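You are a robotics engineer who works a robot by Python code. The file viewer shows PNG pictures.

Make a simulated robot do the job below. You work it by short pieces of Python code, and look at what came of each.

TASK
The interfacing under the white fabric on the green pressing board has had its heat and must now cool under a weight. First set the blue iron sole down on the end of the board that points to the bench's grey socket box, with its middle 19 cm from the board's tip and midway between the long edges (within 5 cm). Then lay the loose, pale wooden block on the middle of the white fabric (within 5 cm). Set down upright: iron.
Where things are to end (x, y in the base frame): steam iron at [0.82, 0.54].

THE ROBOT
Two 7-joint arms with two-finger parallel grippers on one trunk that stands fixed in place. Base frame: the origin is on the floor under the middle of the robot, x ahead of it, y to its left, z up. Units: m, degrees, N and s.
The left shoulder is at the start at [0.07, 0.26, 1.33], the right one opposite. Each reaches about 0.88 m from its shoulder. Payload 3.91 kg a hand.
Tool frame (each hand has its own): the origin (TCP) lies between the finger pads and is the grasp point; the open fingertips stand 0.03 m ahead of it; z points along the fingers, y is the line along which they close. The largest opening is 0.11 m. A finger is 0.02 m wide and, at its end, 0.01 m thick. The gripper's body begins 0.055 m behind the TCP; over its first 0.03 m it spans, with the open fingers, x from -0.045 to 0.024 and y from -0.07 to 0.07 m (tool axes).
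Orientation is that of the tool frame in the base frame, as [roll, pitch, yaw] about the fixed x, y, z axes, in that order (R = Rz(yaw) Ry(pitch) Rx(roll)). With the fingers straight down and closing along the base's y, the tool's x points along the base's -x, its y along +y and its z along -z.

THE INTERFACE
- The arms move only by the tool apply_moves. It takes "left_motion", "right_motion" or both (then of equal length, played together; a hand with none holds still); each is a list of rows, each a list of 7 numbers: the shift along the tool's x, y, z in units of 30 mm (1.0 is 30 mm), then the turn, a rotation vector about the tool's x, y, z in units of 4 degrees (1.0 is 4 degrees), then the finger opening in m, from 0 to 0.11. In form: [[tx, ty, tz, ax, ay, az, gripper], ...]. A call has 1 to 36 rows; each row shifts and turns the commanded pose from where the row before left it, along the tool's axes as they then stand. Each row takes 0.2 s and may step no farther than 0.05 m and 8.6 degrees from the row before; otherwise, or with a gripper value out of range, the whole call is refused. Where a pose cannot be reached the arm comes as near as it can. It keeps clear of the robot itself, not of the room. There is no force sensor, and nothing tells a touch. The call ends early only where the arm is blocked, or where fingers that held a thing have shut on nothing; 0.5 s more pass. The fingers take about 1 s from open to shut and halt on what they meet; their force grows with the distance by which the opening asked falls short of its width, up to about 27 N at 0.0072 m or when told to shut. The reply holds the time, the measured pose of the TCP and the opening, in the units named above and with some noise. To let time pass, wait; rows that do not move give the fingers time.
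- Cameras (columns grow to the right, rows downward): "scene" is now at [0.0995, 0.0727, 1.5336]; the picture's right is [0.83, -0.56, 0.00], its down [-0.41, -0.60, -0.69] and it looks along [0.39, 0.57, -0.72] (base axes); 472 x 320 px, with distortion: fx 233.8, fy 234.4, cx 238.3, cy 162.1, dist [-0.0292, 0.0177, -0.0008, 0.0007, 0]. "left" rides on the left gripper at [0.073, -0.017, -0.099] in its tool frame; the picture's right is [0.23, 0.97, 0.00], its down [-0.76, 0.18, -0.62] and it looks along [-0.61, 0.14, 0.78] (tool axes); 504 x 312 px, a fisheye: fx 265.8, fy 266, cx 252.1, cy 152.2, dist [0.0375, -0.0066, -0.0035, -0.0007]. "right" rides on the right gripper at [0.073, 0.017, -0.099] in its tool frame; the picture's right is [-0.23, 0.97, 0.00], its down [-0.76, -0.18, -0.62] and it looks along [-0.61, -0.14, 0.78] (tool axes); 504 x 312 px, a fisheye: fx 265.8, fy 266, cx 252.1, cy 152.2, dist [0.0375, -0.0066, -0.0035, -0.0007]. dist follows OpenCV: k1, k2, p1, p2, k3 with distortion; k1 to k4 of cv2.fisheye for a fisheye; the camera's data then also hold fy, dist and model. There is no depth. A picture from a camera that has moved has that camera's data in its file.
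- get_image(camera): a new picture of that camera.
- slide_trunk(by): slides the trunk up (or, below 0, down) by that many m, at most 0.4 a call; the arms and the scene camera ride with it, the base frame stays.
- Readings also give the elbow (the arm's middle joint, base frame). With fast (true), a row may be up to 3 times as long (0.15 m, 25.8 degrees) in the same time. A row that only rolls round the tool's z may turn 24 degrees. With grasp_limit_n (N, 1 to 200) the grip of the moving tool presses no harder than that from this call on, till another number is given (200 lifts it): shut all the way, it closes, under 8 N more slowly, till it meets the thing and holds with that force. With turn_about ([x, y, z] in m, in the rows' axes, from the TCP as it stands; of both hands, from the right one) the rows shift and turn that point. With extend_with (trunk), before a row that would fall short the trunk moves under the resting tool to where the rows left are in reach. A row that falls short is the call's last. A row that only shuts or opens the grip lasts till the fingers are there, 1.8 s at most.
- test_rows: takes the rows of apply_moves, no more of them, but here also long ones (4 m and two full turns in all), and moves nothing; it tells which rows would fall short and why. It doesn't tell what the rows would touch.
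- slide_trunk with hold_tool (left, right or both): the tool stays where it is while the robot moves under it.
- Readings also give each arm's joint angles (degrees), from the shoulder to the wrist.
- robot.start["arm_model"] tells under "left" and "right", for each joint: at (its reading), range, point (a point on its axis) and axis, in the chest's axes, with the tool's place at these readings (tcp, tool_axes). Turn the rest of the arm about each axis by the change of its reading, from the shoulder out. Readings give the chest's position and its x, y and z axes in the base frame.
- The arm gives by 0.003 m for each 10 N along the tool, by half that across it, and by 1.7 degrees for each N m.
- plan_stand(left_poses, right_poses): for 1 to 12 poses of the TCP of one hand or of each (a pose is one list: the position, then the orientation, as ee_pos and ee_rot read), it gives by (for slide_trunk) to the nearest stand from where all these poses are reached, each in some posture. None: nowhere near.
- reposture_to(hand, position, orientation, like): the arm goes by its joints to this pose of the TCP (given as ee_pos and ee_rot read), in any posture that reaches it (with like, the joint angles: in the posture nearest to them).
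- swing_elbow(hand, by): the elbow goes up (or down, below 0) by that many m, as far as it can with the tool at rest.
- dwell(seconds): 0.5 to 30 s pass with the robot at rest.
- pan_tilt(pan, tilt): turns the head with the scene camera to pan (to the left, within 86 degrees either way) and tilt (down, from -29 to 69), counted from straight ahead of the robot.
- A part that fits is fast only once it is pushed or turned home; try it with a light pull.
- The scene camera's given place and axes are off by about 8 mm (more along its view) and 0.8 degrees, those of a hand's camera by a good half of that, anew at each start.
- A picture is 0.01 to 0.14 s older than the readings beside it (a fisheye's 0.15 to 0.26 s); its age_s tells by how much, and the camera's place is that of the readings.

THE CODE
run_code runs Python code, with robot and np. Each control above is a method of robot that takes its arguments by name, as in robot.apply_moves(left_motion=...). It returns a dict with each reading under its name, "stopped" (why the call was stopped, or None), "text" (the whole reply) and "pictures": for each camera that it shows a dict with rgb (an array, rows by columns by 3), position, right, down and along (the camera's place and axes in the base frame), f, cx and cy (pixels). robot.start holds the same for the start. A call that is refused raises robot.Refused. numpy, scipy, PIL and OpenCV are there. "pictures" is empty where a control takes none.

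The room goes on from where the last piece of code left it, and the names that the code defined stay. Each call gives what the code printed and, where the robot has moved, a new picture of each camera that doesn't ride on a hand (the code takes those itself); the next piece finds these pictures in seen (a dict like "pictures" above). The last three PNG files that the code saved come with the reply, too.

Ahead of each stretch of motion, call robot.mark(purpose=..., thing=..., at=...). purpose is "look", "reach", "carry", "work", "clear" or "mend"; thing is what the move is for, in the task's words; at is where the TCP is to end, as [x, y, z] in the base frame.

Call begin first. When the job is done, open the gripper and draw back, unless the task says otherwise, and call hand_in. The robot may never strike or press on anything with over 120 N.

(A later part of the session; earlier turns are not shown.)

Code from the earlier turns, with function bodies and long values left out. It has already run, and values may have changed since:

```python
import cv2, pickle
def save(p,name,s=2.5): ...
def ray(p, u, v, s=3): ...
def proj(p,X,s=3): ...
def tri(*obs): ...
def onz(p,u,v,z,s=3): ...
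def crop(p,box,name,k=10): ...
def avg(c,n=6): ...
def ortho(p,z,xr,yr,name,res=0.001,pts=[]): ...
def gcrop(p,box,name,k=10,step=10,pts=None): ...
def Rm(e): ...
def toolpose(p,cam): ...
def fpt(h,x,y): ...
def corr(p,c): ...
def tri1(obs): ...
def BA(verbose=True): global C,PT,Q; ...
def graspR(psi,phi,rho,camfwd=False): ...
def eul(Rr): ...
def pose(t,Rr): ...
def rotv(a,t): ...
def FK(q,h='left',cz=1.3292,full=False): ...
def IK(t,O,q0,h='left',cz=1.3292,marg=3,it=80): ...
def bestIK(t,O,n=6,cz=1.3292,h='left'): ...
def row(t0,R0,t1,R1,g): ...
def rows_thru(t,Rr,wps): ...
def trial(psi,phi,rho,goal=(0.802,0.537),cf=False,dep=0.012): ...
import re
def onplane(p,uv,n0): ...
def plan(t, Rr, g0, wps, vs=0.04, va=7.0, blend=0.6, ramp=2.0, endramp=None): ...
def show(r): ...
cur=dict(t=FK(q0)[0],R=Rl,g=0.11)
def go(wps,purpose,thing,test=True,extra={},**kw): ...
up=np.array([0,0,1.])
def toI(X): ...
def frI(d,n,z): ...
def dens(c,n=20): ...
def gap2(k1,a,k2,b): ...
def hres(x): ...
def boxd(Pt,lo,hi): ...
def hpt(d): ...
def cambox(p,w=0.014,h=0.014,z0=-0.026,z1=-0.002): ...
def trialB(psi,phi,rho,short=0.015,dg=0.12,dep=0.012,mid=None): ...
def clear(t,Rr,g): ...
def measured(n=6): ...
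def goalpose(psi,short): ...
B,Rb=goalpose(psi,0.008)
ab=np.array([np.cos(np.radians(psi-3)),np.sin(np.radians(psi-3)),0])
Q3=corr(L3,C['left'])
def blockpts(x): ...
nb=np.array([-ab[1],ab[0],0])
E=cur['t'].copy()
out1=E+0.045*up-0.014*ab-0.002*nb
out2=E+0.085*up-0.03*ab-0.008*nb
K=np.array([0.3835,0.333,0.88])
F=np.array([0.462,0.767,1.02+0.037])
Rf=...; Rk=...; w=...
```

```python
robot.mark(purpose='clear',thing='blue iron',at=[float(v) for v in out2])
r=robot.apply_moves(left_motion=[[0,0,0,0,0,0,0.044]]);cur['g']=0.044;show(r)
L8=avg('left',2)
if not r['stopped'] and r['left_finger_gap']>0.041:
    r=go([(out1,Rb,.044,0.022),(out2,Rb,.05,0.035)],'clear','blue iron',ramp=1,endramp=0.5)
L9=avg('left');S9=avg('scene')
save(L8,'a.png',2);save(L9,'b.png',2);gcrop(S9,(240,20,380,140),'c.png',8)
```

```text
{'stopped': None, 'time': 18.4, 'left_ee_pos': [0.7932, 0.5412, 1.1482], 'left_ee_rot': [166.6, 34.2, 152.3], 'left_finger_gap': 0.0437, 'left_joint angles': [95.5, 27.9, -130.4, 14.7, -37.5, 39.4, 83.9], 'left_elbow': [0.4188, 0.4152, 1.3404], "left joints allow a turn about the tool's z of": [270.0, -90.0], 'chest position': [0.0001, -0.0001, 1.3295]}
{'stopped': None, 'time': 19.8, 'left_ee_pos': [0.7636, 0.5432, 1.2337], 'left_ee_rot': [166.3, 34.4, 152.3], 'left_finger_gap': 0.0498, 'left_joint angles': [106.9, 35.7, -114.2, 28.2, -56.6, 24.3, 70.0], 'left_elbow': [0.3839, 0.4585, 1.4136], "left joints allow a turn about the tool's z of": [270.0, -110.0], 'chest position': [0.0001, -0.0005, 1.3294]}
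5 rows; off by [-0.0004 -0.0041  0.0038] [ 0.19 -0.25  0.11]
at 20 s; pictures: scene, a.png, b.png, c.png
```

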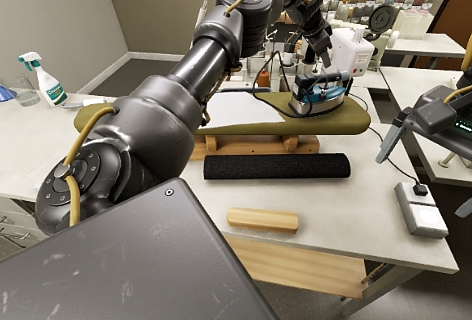

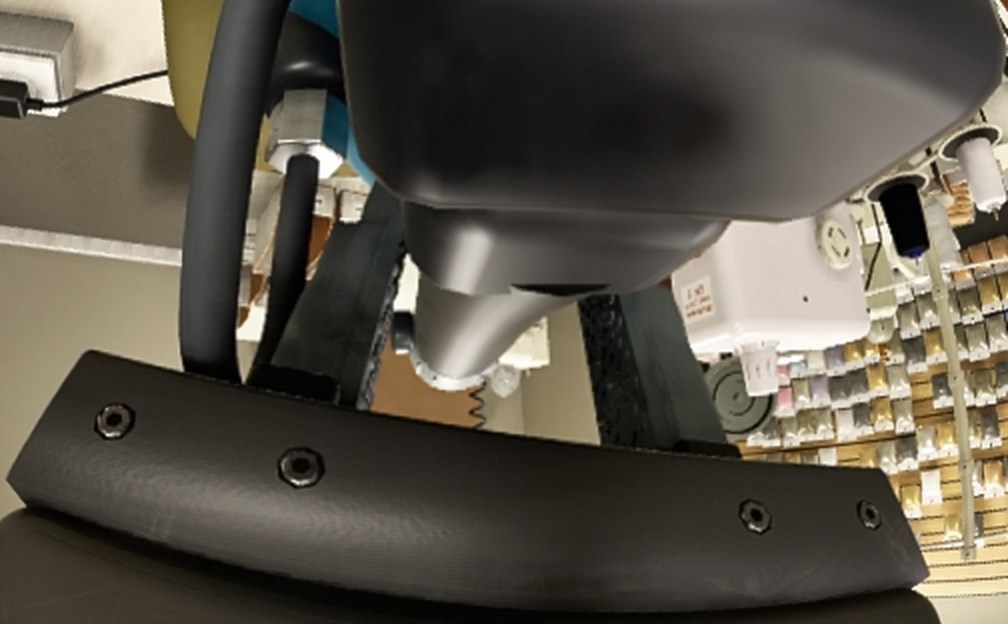

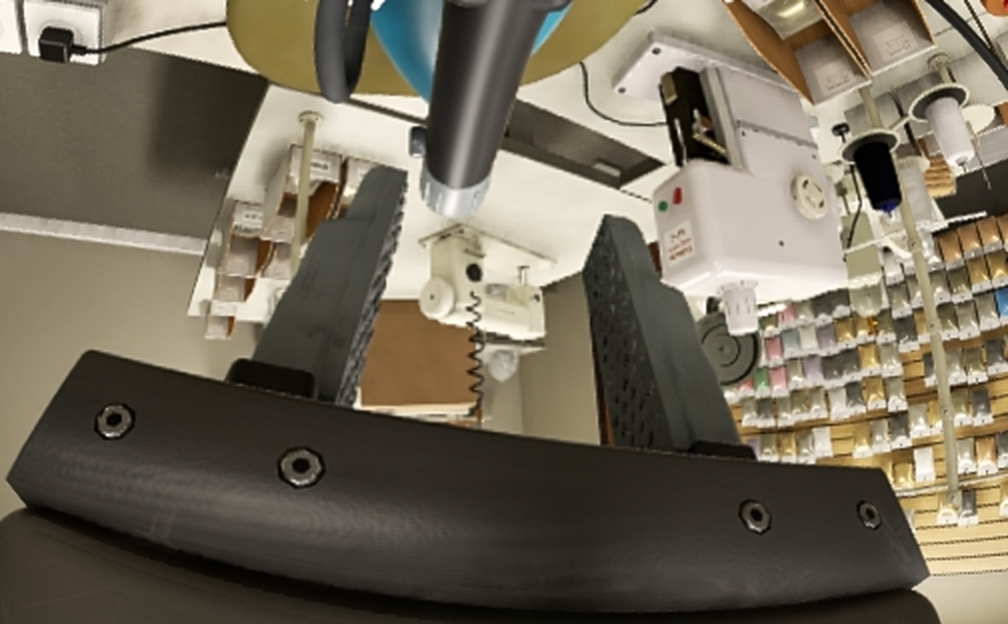

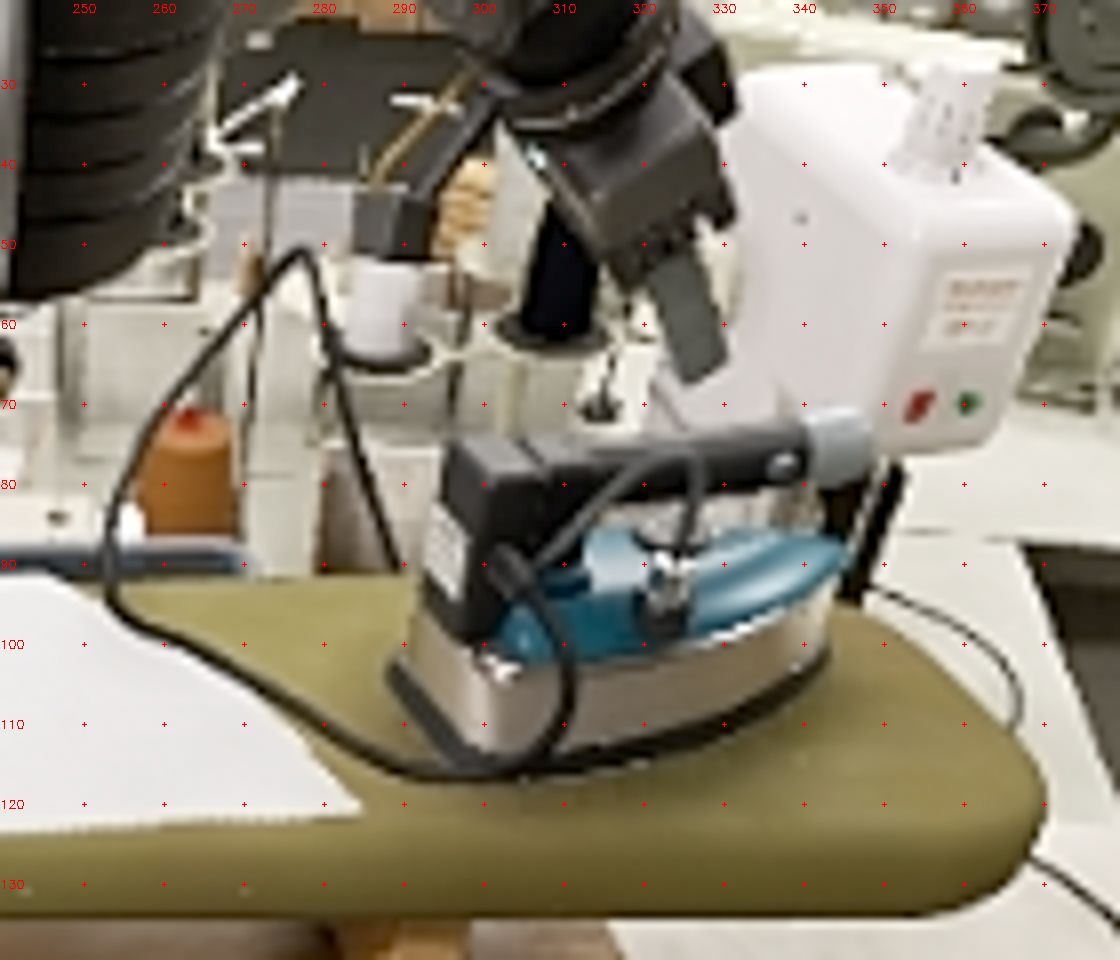

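```python
cur['t']=measured()[0]
PHK=18;Rk=graspR(-42,PHK,0);Rf=graspR(-32,PHK,0);ak=np.array([np.cos(np.radians(-42)),np.sin(np.radians(-42)),0])
Kc=np.array([0.3835,0.333,0.868]);K=Kc-0.014*Rk[:,2]
preK=K-0.085*Rk[:,2]
wps=[([0.66,0.48,1.235],graspR(-26,30,8),.062),([0.44,0.375,1.11],Rk,.085),(preK,Rk,.085)]
rr,pp=plan(cur['t'],cur['R'],cur['g'],wps)
Fk=np.array([0.462,0.767,1.02+0.025])-0.014*Rf[:,2]
print(robot.test_rows(left_motion=rr+rows_thru(preK,Rk,[(K,Rk,.085),(K+[0,0.05,0.2],Rk,.085),(Fk+0.04*up,Rf,.085),(Fk,Rf,.085)]))['text'])
r=go(wps,'reach','pale wooden block')
L10=avg('left');S10=avg('scene');Q10=corr(L10,C['left'])
bx=[0.381,0.335,np.radians(-42),0.225,0.05,0.065,0.04]
gcrop(Q10,(100,0,400,220),'a.png',4,20,pts=blockpts(bx));save(S10,'b.png',3)
ortho(corr(S10,C['scene']),1.02,(0.1,1.15),(0.2,1.15),'c.png',pts=[(0.82,0.54),(0.462,0.767)])
```

```text
every row is in reach
{'stopped': None, 'time': 24.4, 'left_ee_pos': [0.3619, 0.3563, 0.9584], 'left_ee_rot': [179.9, 17.8, 137.8], 'left_finger_gap': 0.0846, 'left_joint angles': [84.1, 72.0, -115.2, 132.4, -48.3, -25.0, 96.6], 'left_elbow': [0.2115, 0.6101, 1.3009], "left joints allow a turn about the tool's z of": [270.0, -70.0], 'chest position': [-0.0002, 0.0003, 1.3295]}
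17 rows; off by [ 0.0011  0.0028 -0.0038] [ 0.2   0.08 -0.17]
at 24 s; pictures: scene, a.png, b.png, c.png
```

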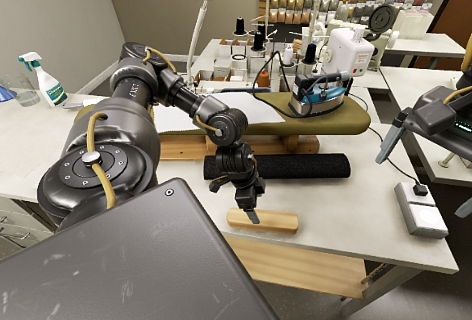

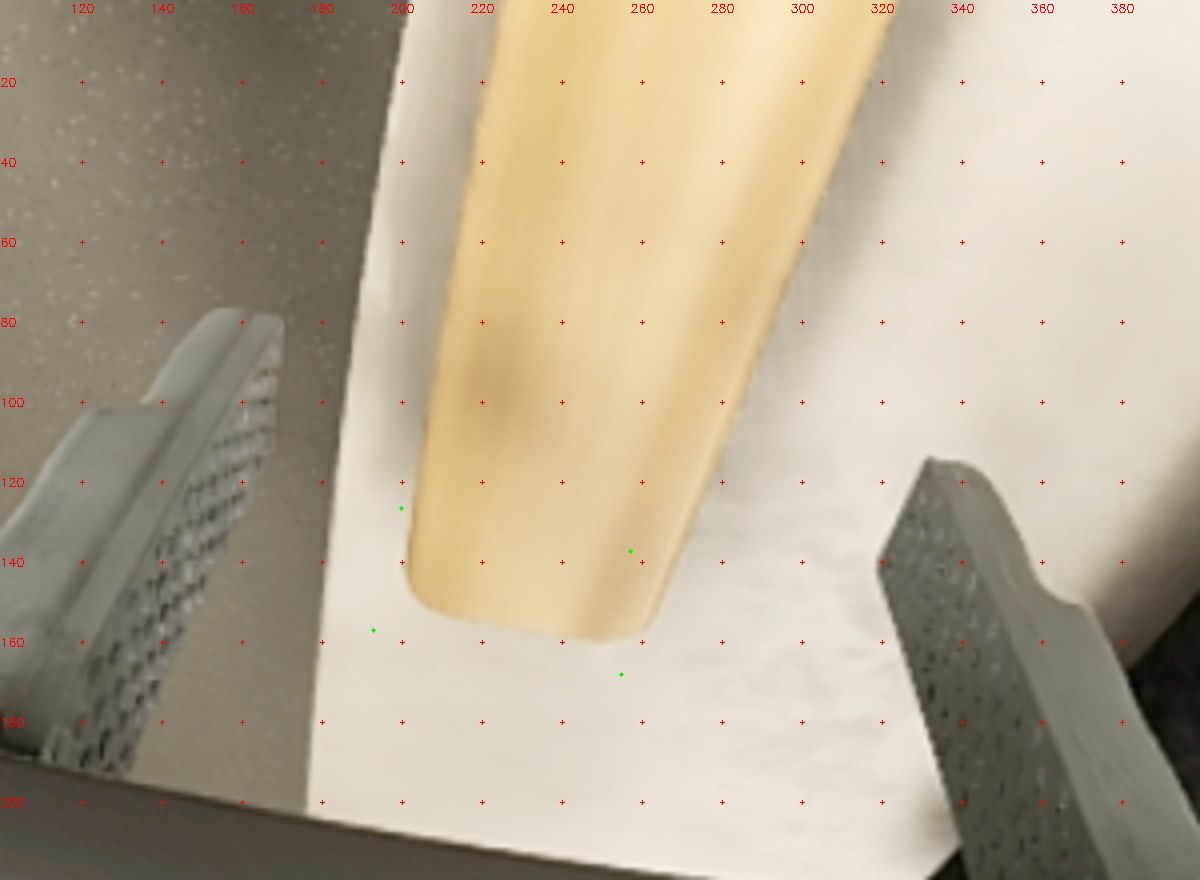

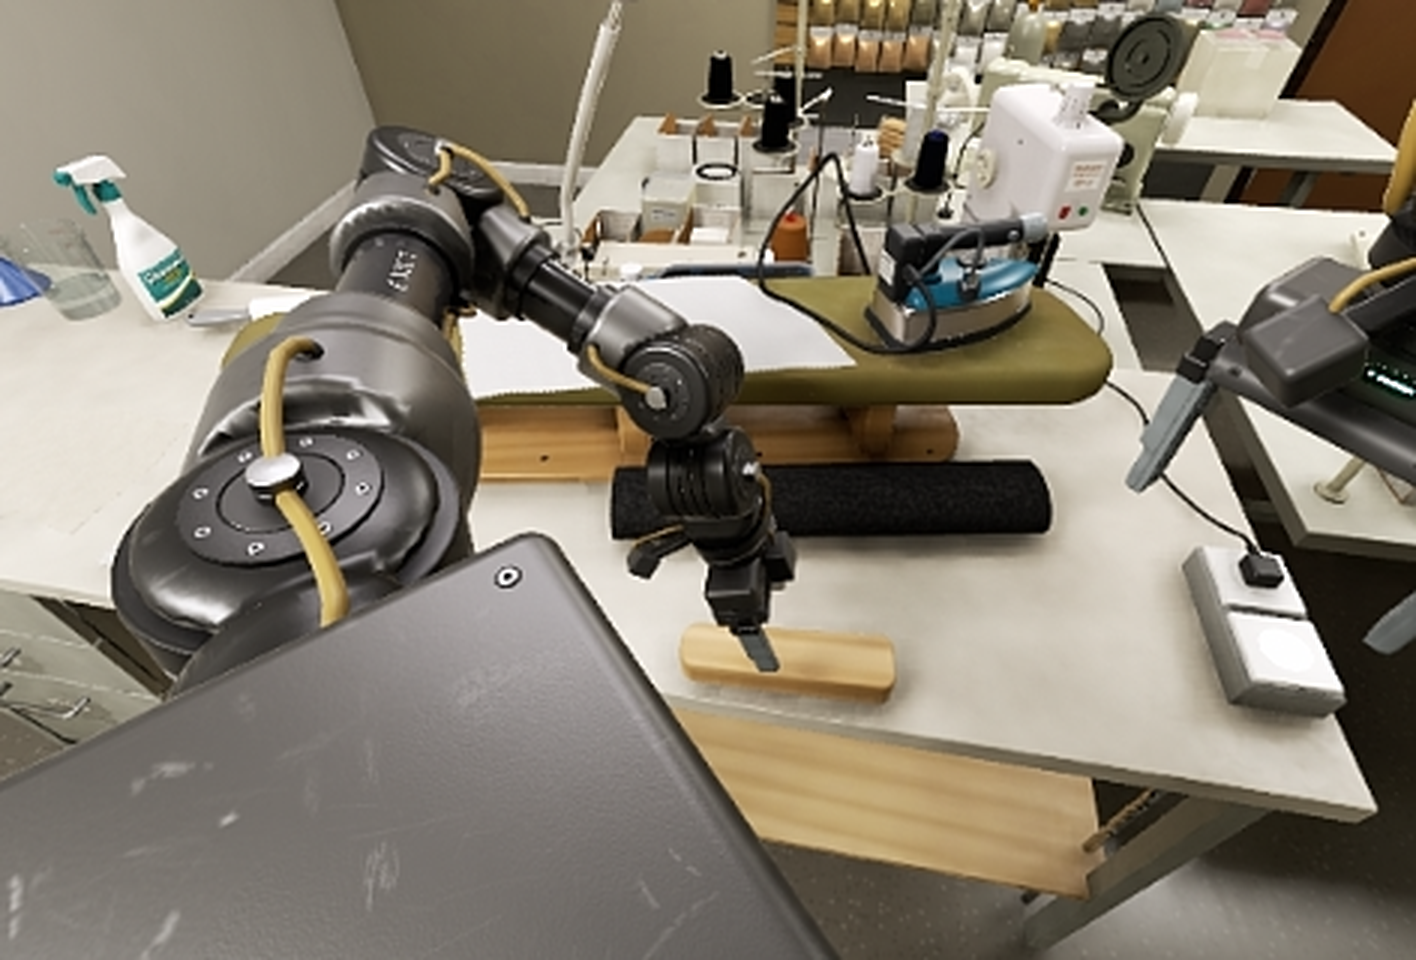

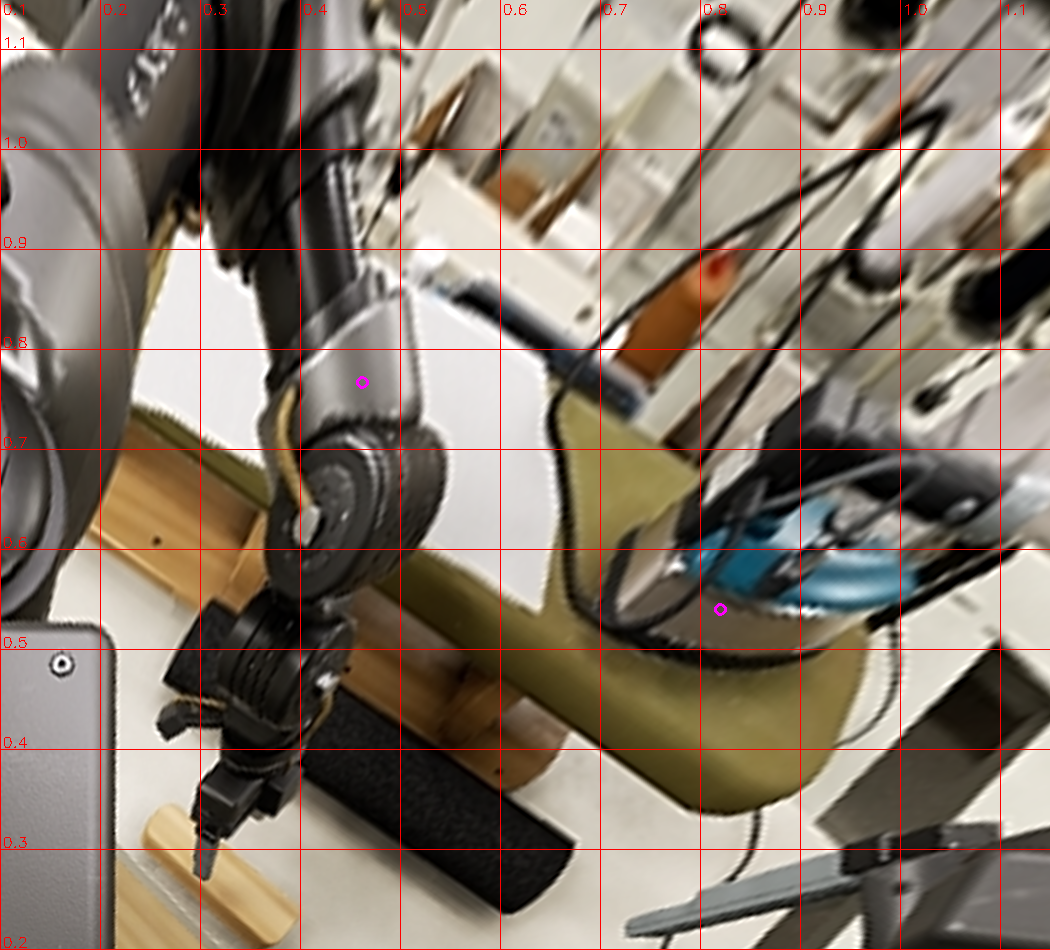

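```python
nk=np.array([-ak[1],ak[0],0]);Q10s=corr(S10,C['scene'])
def kb(X): return np.array([(X-Kc)@ak,(X-Kc)@nk]).round(4)
for z in (0.878,0.883,0.888):
    print(z)
    print(' L near',[kb(onz(Q10,u_,v_,z,1)) for u_,v_ in [(224,2),(213,60),(203,125)]])
    print(' L far',[kb(onz(Q10,u_,v_,z,1)) for u_,v_ in [(324,2),(301,60),(272,140)]],'end',kb(onz(Q10,232,157,z,1)))
    print(' S near',[kb(onz(Q['S'],u_,v_,z,1)) for u_,v_ in [(235,221.8),(262,224.8),(290,228.3)]],'ends',[kb(onz(Q['S'],u_,v_,z,1)) for u_,v_ in [(226.3,214),(297.7,220)]])
    print(' S far',[kb(onz(Q['S'],u_,v_,z,1)) for u_,v_ in [(235,206.8),(262,208.8),(290,211)]])
    print(' L3 near',[kb(onz(Q3,u_,v_,z,1)) for u_,v_ in [(10,37),(40,72)]],'far',[kb(onz(Q3,u_,v_,z,1)) for u_,v_ in [(30,29),(60,63)]])
# fabric outline
fo=np.array([onz(Q['S'],u_,v_,1.02,3)[:2] for u_,v_ in [(470,392),(560,386),(660,376),(740,368),(853,362),(815,322),(775,293),(740,275),(600,282),(455,290),(463,340)]])
x,y=fo.T;cr=x*np.roll(y,-1)-np.roll(x,-1)*y
print('fabric centroid',((x+np.roll(x,-1))*cr).sum()/3/cr.sum(),((y+np.roll(y,-1))*cr).sum()/3/cr.sum(),cv2.minAreaRect(fo.astype(np.float32)))
print(measured()[0])
```

```text
0.878
 L near [array([-0.0549, -0.0242]), array([-0.0111, -0.0251]), array([ 0.0609, -0.0261])]
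 L far [array([-0.0705,  0.0302]), array([-0.027 ,  0.0315]), array([0.0638, 0.0374])] end [0.1039 0.0067]
 S near [array([-0.0879, -0.0258]), array([-0.003 , -0.0261]), array([ 0.0832, -0.0278])] ends [array([-0.1195, -0.0015]), array([0.108 , 0.0037])]
 S far [array([-0.0952,  0.0286]), array([-0.0063,  0.0316]), array([0.0846, 0.0339])]
 L3 near [array([-0.0661, -0.0248]), array([ 0.0593, -0.0273])] far [array([-0.075 ,  0.0298]), array([0.0359, 0.0383])]
0.883
 L near [array([-0.0573, -0.0238]), array([-0.015 , -0.0246]), array([ 0.0546, -0.0257])]
 L far [array([-0.0723,  0.0287]), array([-0.0304,  0.03  ]), array([0.0573, 0.0357])] end [0.096 0.006]
 S near [array([-0.0874, -0.0286]), array([-0.0032, -0.0289]), array([ 0.0823, -0.0306])] ends [array([-0.1188, -0.0045]), array([0.107 , 0.0008])]
 S far [array([-0.0947,  0.0255]), array([-0.0064,  0.0284]), array([0.0837, 0.0307])]
 L3 near [array([-0.0712, -0.0186]), array([ 0.052 , -0.0211])] far [array([-0.08  ,  0.0351]), array([0.029 , 0.0434])]
0.888
 L near [array([-0.0596, -0.0234]), array([-0.0188, -0.0242]), array([ 0.0482, -0.0253])]
 L far [array([-0.0741,  0.0272]), array([-0.0337,  0.0285]), array([0.0508, 0.0339])] end [0.0883 0.0054]
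 S near [array([-0.0869, -0.0313]), array([-0.0034, -0.0315]), array([ 0.0815, -0.0333])] ends [array([-0.1181, -0.0074]), array([ 0.106 , -0.0022])]
 S far [array([-0.0941,  0.0224]), array([-0.0065,  0.0252]), array([0.0829, 0.0276])]
 L3 near [array([-0.0763, -0.0125]), array([ 0.0447, -0.015 ])] far [array([-0.0851,  0.0403]), array([0.0222, 0.0484])]
fabric centroid 0.45575704164544684 0.7683251213054001 ((0.46606987714767456, 0.7630871534347534), (0.23295044898986816, 0.5170150399208069), 60.3826904296875)
[0.36084361 0.35563147 0.95807554]
at 24 s; pictures: none, as the robot has not moved
```

```python
cur['t']=measured()[0]
Rk=graspR(-41.3,PHK,0)
Kc2=Kc-0.004*ak+0.003*nk;Kc2[2]=0.862;K=Kc2-0.019*Rk[:,2];print(K)
r=go([(K,Rk,0.08,0.03)],'reach','pale wooden block',ramp=1)
if r and not r['stopped']:
    r=robot.apply_moves(left_motion=[[0,0,0,0,0,0,0.0]]);cur['g']=0.0;show(r)
L11=avg('left');S11=avg('scene');T11=measured();print(T11[0])
save(L11,'a.png',2);gcrop(S11,(195,150,315,250),'b.png',8)
Fc=np.array([0.461,0.766,1.020+0.020]);Fk=Fc-0.019*Rf[:,2]
wps=[(K+[0,0.005,0.07],Rk,0.0,0.03),([0.405,0.47,1.105],graspR(-37,PHK,0),0.0),(Fk+[-0.003,-0.02,0.05],Rf,0.0),(Fk+0.018*up,Rf,0.0,0.022)]
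rr,pp=plan(cur['t'],cur['R'],0.0,wps,blend=0.9)
print(len(rr),robot.test_rows(left_motion=rr+rows_thru(wps[-1][0],Rf,[(Fk-0.003*up,Rf,0.0),(Fk+0.05*up,Rf,.08),(Fk+[-0.06,-0.10,0.15],graspR(-32,PHK,25),.08)]))['text'])
```

```text
[0.3781239  0.34178104 0.88007007]
{'stopped': None, 'time': 25.7, 'left_ee_pos': [0.3789, 0.3427, 0.8794], 'left_ee_rot': [179.9, 17.8, 138.4], 'left_finger_gap': 0.0818, 'left_joint angles': [72.8, 64.2, -117.6, 120.8, -34.4, -28.3, 88.5], 'left_elbow': [0.2481, 0.5875, 1.2597], "left joints allow a turn about the tool's z of": [260.0, -80.0], 'chest position': [-0.0001, 0.0002, 1.3296]}
4 rows; off by [ 0.0008  0.0009 -0.0007] [ 0.2   0.09 -0.27]
{'stopped': None, 'time': 26.8, 'left_ee_pos': [0.3793, 0.3439, 0.8814], 'left_ee_rot': [179.9, 17.8, 138.9], 'left_finger_gap': 0.0592, 'left_joint angles': [72.8, 64.3, -117.4, 120.9, -34.5, -28.4, 89.0], 'left_elbow': [0.2438, 0.5888, 1.2594], "left joints allow a turn about the tool's z of": [260.0, -80.0], 'chest position': [-0.0004, 0.0001, 1.3296]}
[0.37778423 0.34211744 0.88051617]
19 left hand would fall short: row 22 (row 22: joint 3, 5 at its end (1 is at the shoulder); short by 0.065 m and 10.0 degrees; another posture of the arm reaches the last pose; with extend_with the robot looks for a place from which the rows are in reach)
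at 27 s; pictures: scene, a.png, b.png
```

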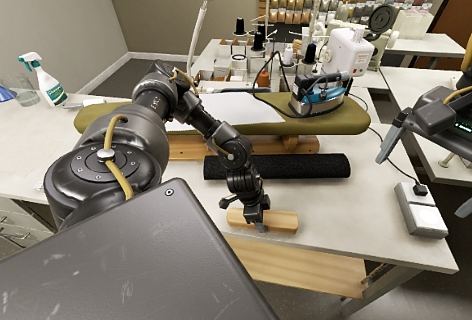

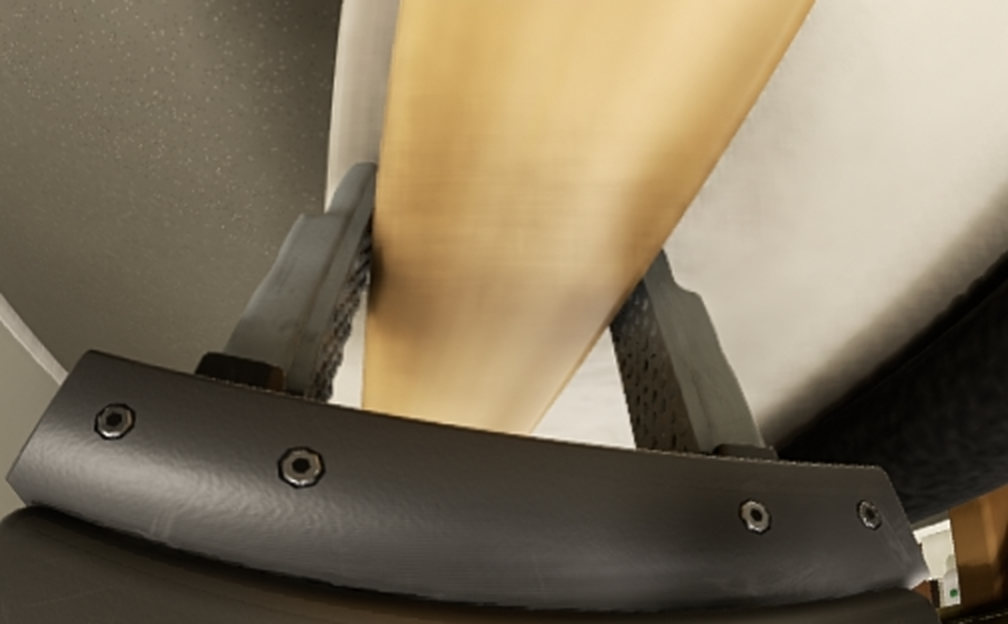

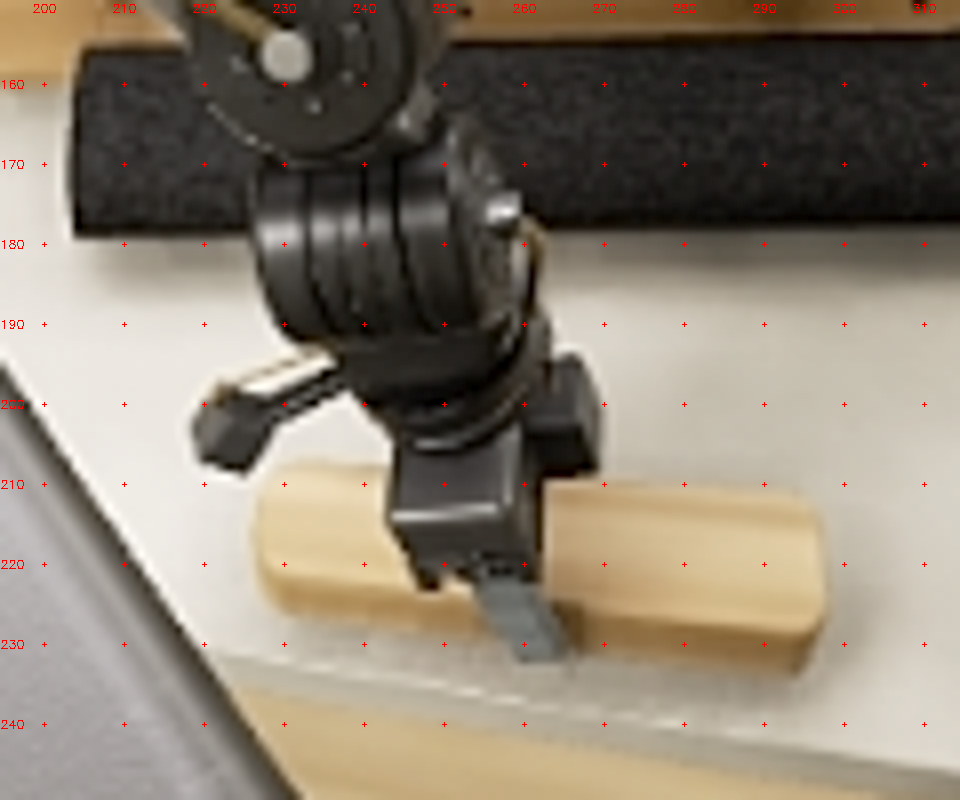

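```python
r=go(wps,'carry','pale wooden block',blend=0.9)
L12=avg('left');S12=avg('scene');T12=measured();print(T12[0],Fk)
save(L12,'a.png',2);save(S12,'b.png',3)
```

```text
{'stopped': None, 'time': 31.6, 'left_ee_pos': [0.4558, 0.7688, 1.0784], 'left_ee_rot': [179.8, 17.9, 147.9], 'left_finger_gap': 0.0591, 'left_joint angles': [101.3, 63.7, -130.1, 26.8, -70.7, 45.1, 27.6], 'left_elbow': [0.2591, 0.5906, 1.345], "left joints allow a turn about the tool's z of": [210.0, -150.0], 'chest position': [0.0005, 0.0024, 1.3292]}
19 rows; off by [-0.0002 -0.0003  0.0023] [ 0.21 -0.02 -0.04]
[0.45558404 0.76902802 1.07738384] [0.45602084 0.76911133 1.05807007]
at 32 s; pictures: scene, a.png, b.png
```

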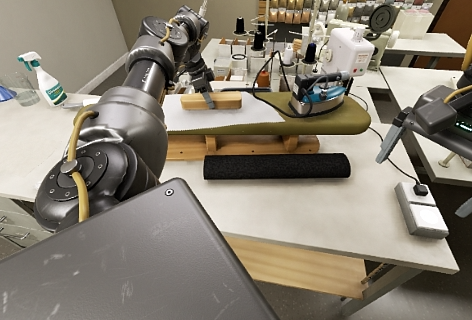

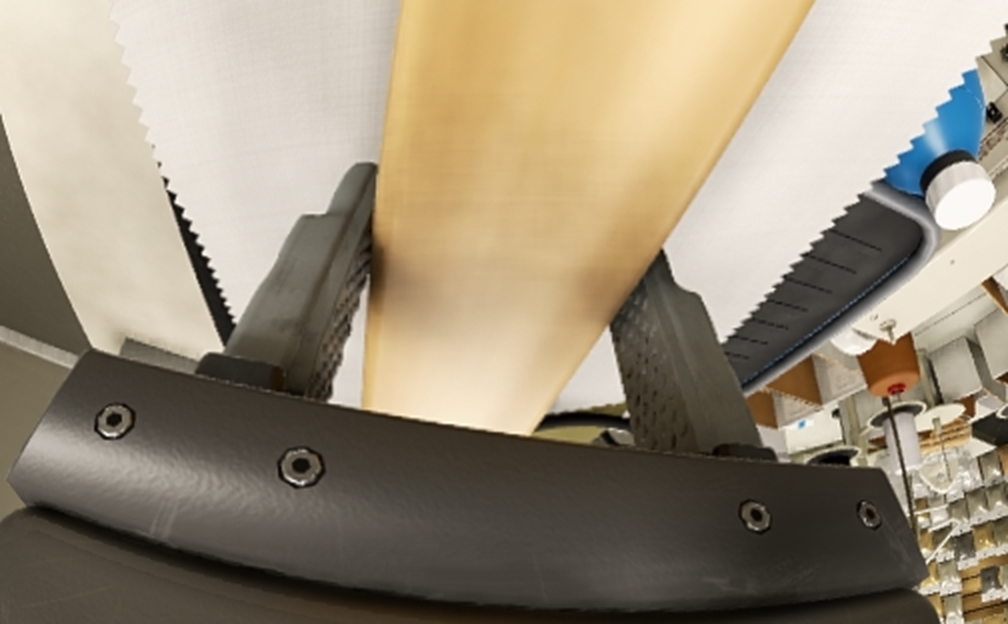

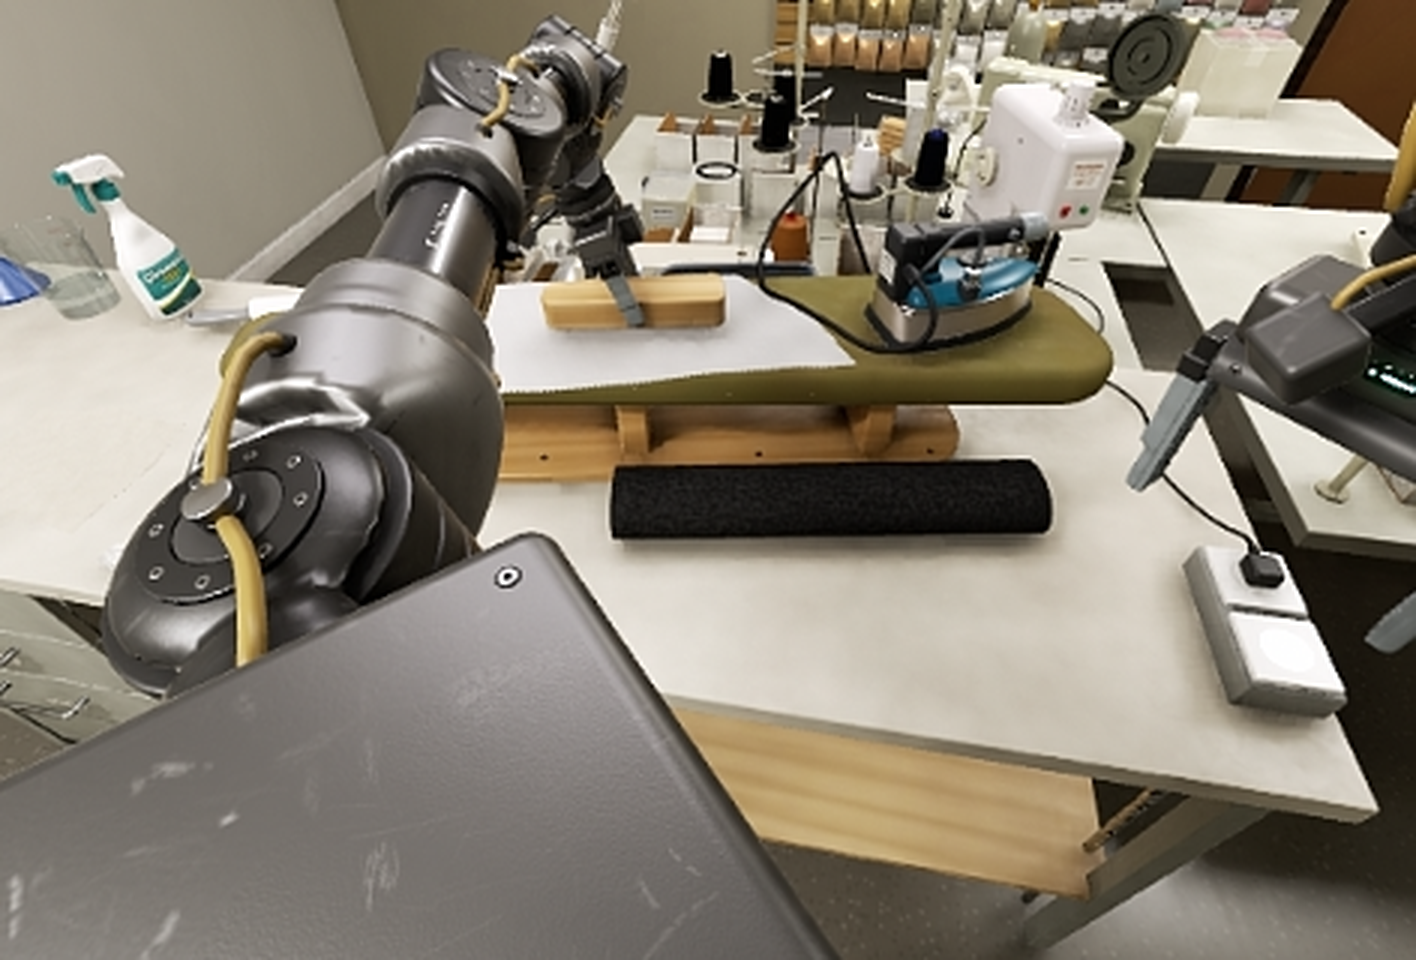

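```python
Q12=corr(L12,C['left']);Q12s=corr(S12,C['scene']);af=np.array([np.cos(np.radians(-32)),np.sin(np.radians(-32)),0]);nf=np.array([-af[1],af[0],0])
fb=lambda X:np.array([(X-Fc)@af,(X-Fc)@nf]).round(4).tolist()
for z in (1.014,1.02,1.026):
    print(z,'far L',[fb(onz(Q12,a_,b_,z,2)) for a_,b_ in [(985,60),(865,195),(730,340)]],'S',[fb(onz(Q12s,a_,b_,z,3)) for a_,b_ in [(510,285),(738,275)]])
    print('   near L',[fb(onz(Q12,a_,b_,z,2)) for a_,b_ in [(118,30),(160,165),(230,310)]],'S',[fb(onz(Q12s,a_,b_,z,3)) for a_,b_ in [(560,389),(640,382),(700,374)]])
r=go([(Fk-0.003*up,Rf,0.0,0.008)],'carry','pale wooden block',ramp=1)
L13=avg('left');S13=avg('scene');T13=measured();print(T13[0])
save(L13,'a.png',2);gcrop(S13,(160,60,280,140),'b.png',9)
for d_,ph,rh in [([-0.03,-0.03,0.13],30,10),([-0.0,-0.0,0.13],25,10),([-0.02,-0.04,0.13],18,0),([0.0,-0.15,0.14],18,0),([0.0,-0.25,0.14],18,0),([0.0,-0.25,0.14],18,20),([0.0,-0.15,0.14],30,10)]:
    print(d_,ph,rh,robot.test_rows(left_motion=plan(cur['t'],cur['R'],.08,[(Fk+0.06*up,Rf,.085),(Fk+d_,graspR(-32,ph,rh),.11)])[0])['text'][:150])
```

```text
1.014 far L [[-0.0818, 0.1269], [-0.0169, 0.125], [0.0862, 0.1298]] S [[-0.1829, 0.1221], [0.1436, 0.1266]]
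   near L [[-0.0183, -0.1263], [0.0397, -0.1248], [0.1394, -0.1156]] S [[-0.0866, -0.119], [0.0085, -0.1118], [0.0811, -0.1007]]
1.02 far L [[-0.0825, 0.1204], [-0.0207, 0.1184], [0.0776, 0.123]] S [[-0.18, 0.1118], [0.1428, 0.1162]]
   near L [[-0.0221, -0.1211], [0.0333, -0.1197], [0.1283, -0.1108]] S [[-0.0848, -0.1266], [0.0093, -0.1194], [0.0809, -0.1085]]
1.026 far L [[-0.0833, 0.1136], [-0.0245, 0.1119], [0.069, 0.1162]] S [[-0.1772, 0.1014], [0.1419, 0.1058]]
   near L [[-0.0258, -0.116], [0.0268, -0.1146], [0.1173, -0.1062]] S [[-0.083, -0.1342], [0.01, -0.1271], [0.0808, -0.1163]]
{'stopped': None, 'time': 32.8, 'left_ee_pos': [0.4554, 0.7697, 1.0654], 'left_ee_rot': [179.5, 18.7, 147.6], 'left_finger_gap': 0.0592, 'left_joint angles': [98.1, 63.6, -129.4, 25.9, -67.5, 47.2, 28.8], 'left_elbow': [0.2616, 0.5893, 1.3371], "left joints allow a turn about the tool's z of": [210.0, -150.0], 'chest position': [-0.0001, -0.0016, 1.3278]}
4 rows; off by [-0.0006  0.0006  0.0103] [ 0.03 -0.85 -0.24]
[0.45551839 0.76734689 1.06613931]
[-0.03, -0.03, 0.13] 30 10 every row is in reach
[-0.0, -0.0, 0.13] 25 10 every row is in reach
[-0.02, -0.04, 0.13] 18 0 every row is in reach
[0.0, -0.15, 0.14] 18 0 every row is in reach
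[0.0, -0.25, 0.14] 18 0 every row is in reach
[0.0, -0.25, 0.14] 18 20 every row is in reach
[0.0, -0.15, 0.14] 30 10 every row is in reach
at 33 s; pictures: scene, a.png, b.png
```

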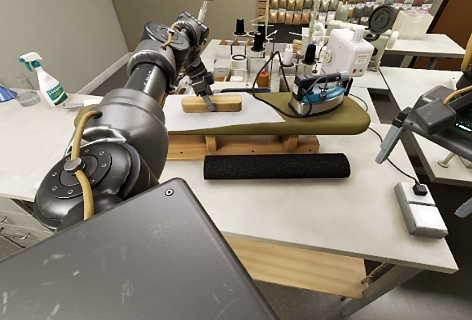

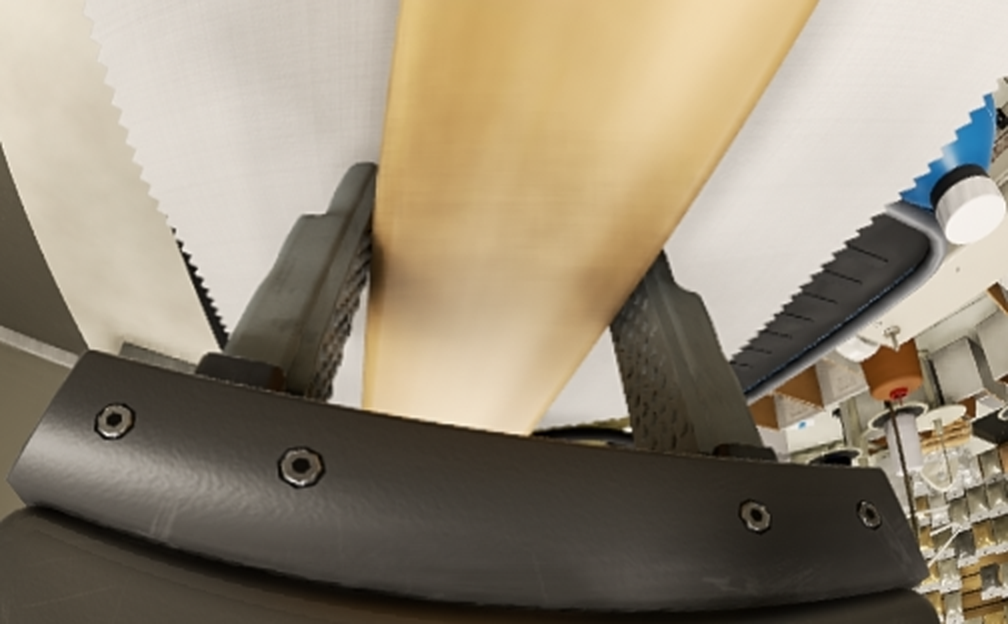

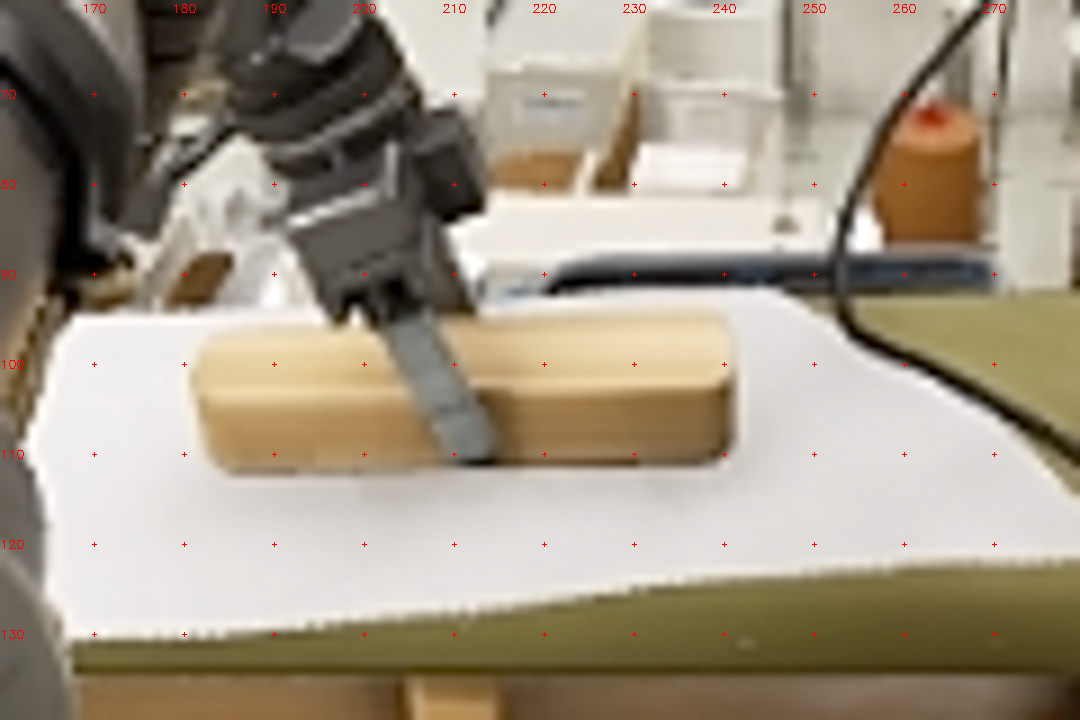

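```python
endp=Fk+[0.0,-0.25,0.14]
robot.mark(purpose='clear',thing='pale wooden block',at=[float(v) for v in endp])
t1=cur['t']+0.009*up
r=robot.apply_moves(left_motion=[row(cur['t'],cur['R'],t1,cur['R'],0.0),[0,0,0,0,0,0,0.085]]);cur.update(t=t1,g=0.085);show(r)
if r['left_finger_gap']>0.075:
    r=go([(Fk+0.07*up,Rf,.085,0.03),(endp,Rf,.11)],'clear','pale wooden block',ramp=1,endramp=2,blend=0.8)
L14=avg('left');S14=avg('scene');Q14=corr(S14,C['scene'])
save(L14,'a.png',3);save(S14,'b.png',3)
ortho(Q14,1.024,(0.1,1.15),(0.2,1.15),'c.png',pts=[(0.82,0.54),(0.461,0.766)])
```

```text
{'stopped': None, 'time': 34.4, 'left_ee_pos': [0.4553, 0.7701, 1.0669], 'left_ee_rot': [180.0, 18.1, 147.9], 'left_finger_gap': 0.0851, 'left_joint angles': [98.2, 63.0, -131.0, 25.3, -67.6, 48.4, 29.0], 'left_elbow': [0.2616, 0.5884, 1.3381], "left joints allow a turn about the tool's z of": [210.0, -150.0], 'chest position': [0.0004, 0.0005, 1.3299]}
{'stopped': None, 'time': 37.1, 'left_ee_pos': [0.4557, 0.521, 1.1969], 'left_ee_rot': [-180.0, 18.1, 147.9], 'left_finger_gap': 0.1099, 'left_joint angles': [133.4, 77.0, -118.0, 104.8, -83.3, 14.0, 86.4], 'left_elbow': [0.1616, 0.6227, 1.3962], "left joints allow a turn about the tool's z of": [260.0, -80.0], 'chest position': [-0.0006, 0.0009, 1.3308]}
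11 rows; off by [-0.0003  0.0019 -0.0012] [-0.05 -0.08 -0.1 ]
at 37 s; pictures: scene, a.png, b.png, c.png
```

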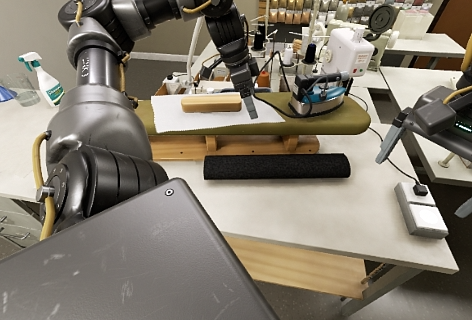

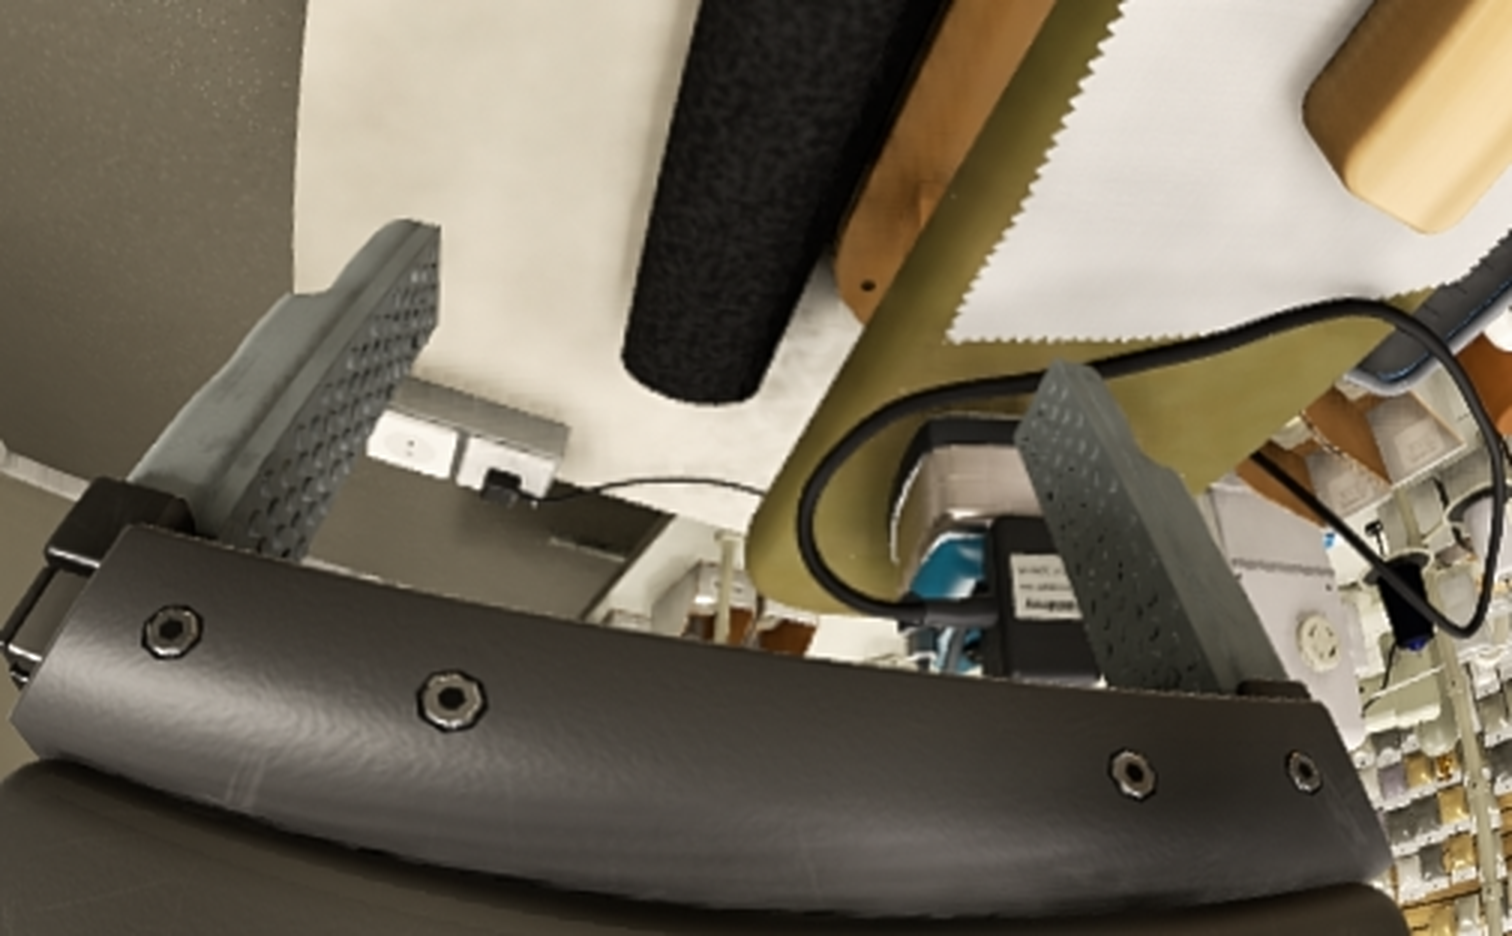

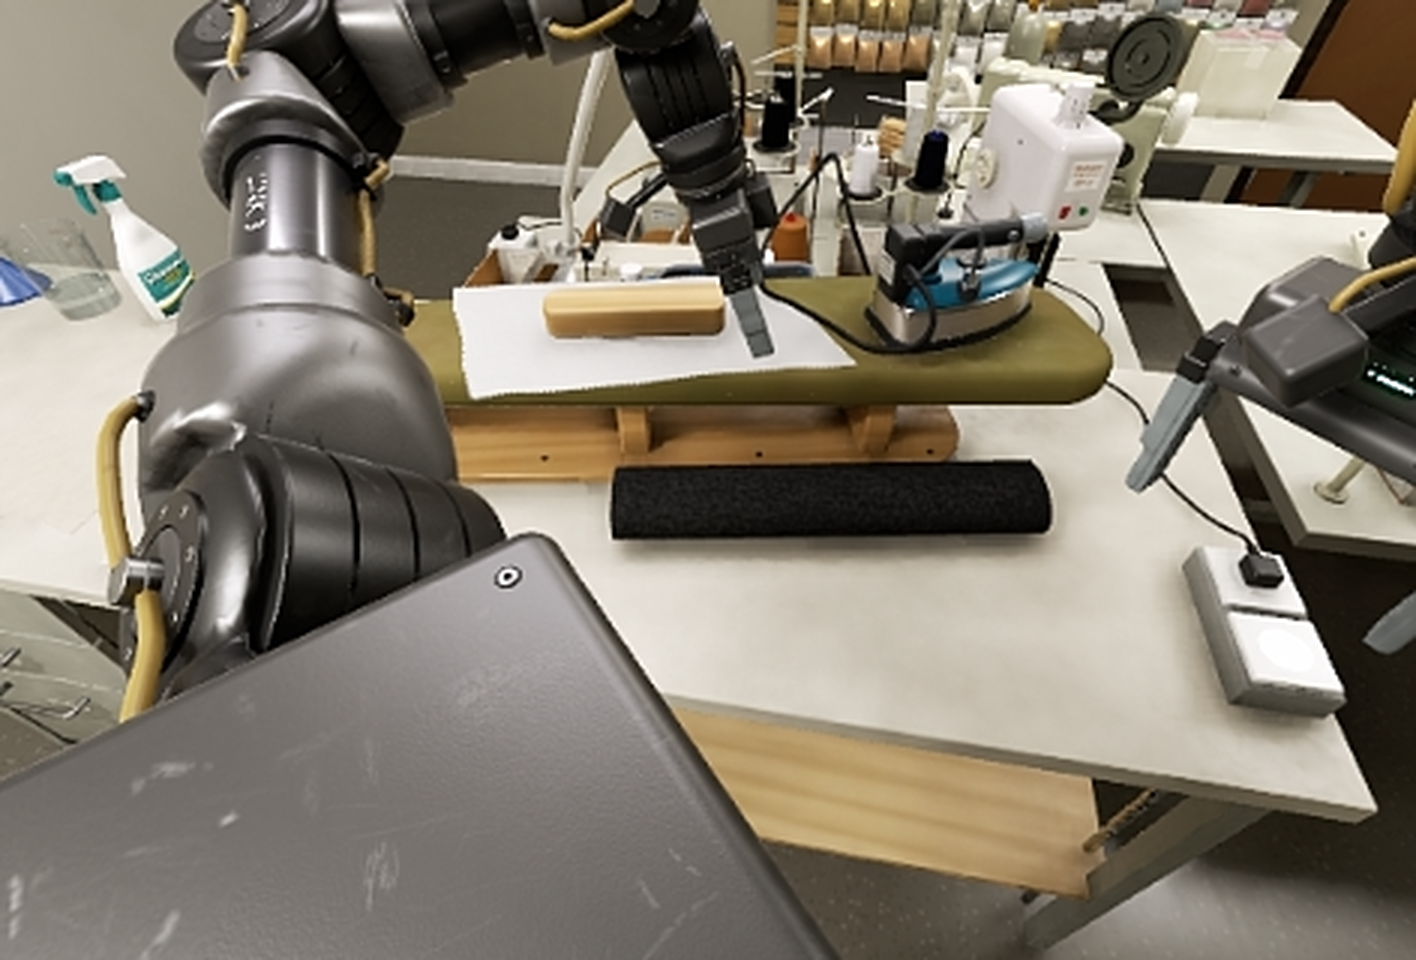

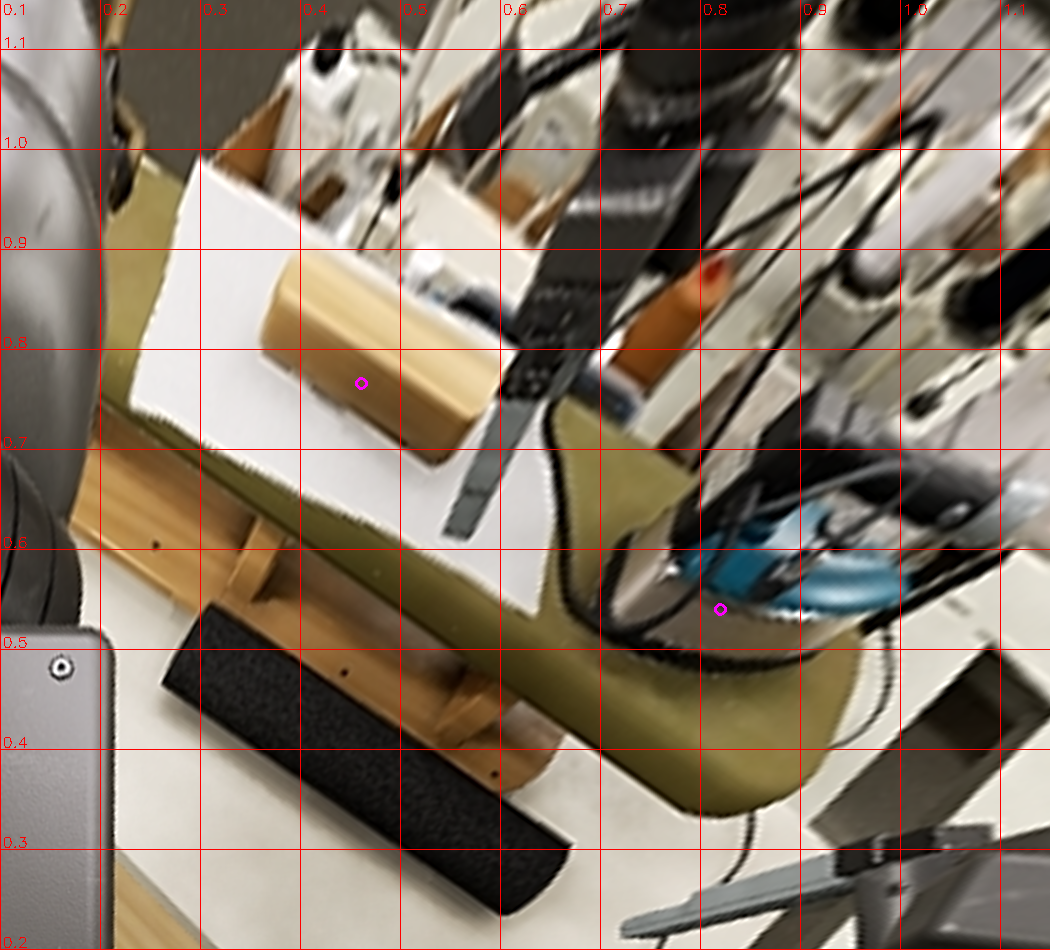

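Request:
hand_in()

```text
Handed in.
```

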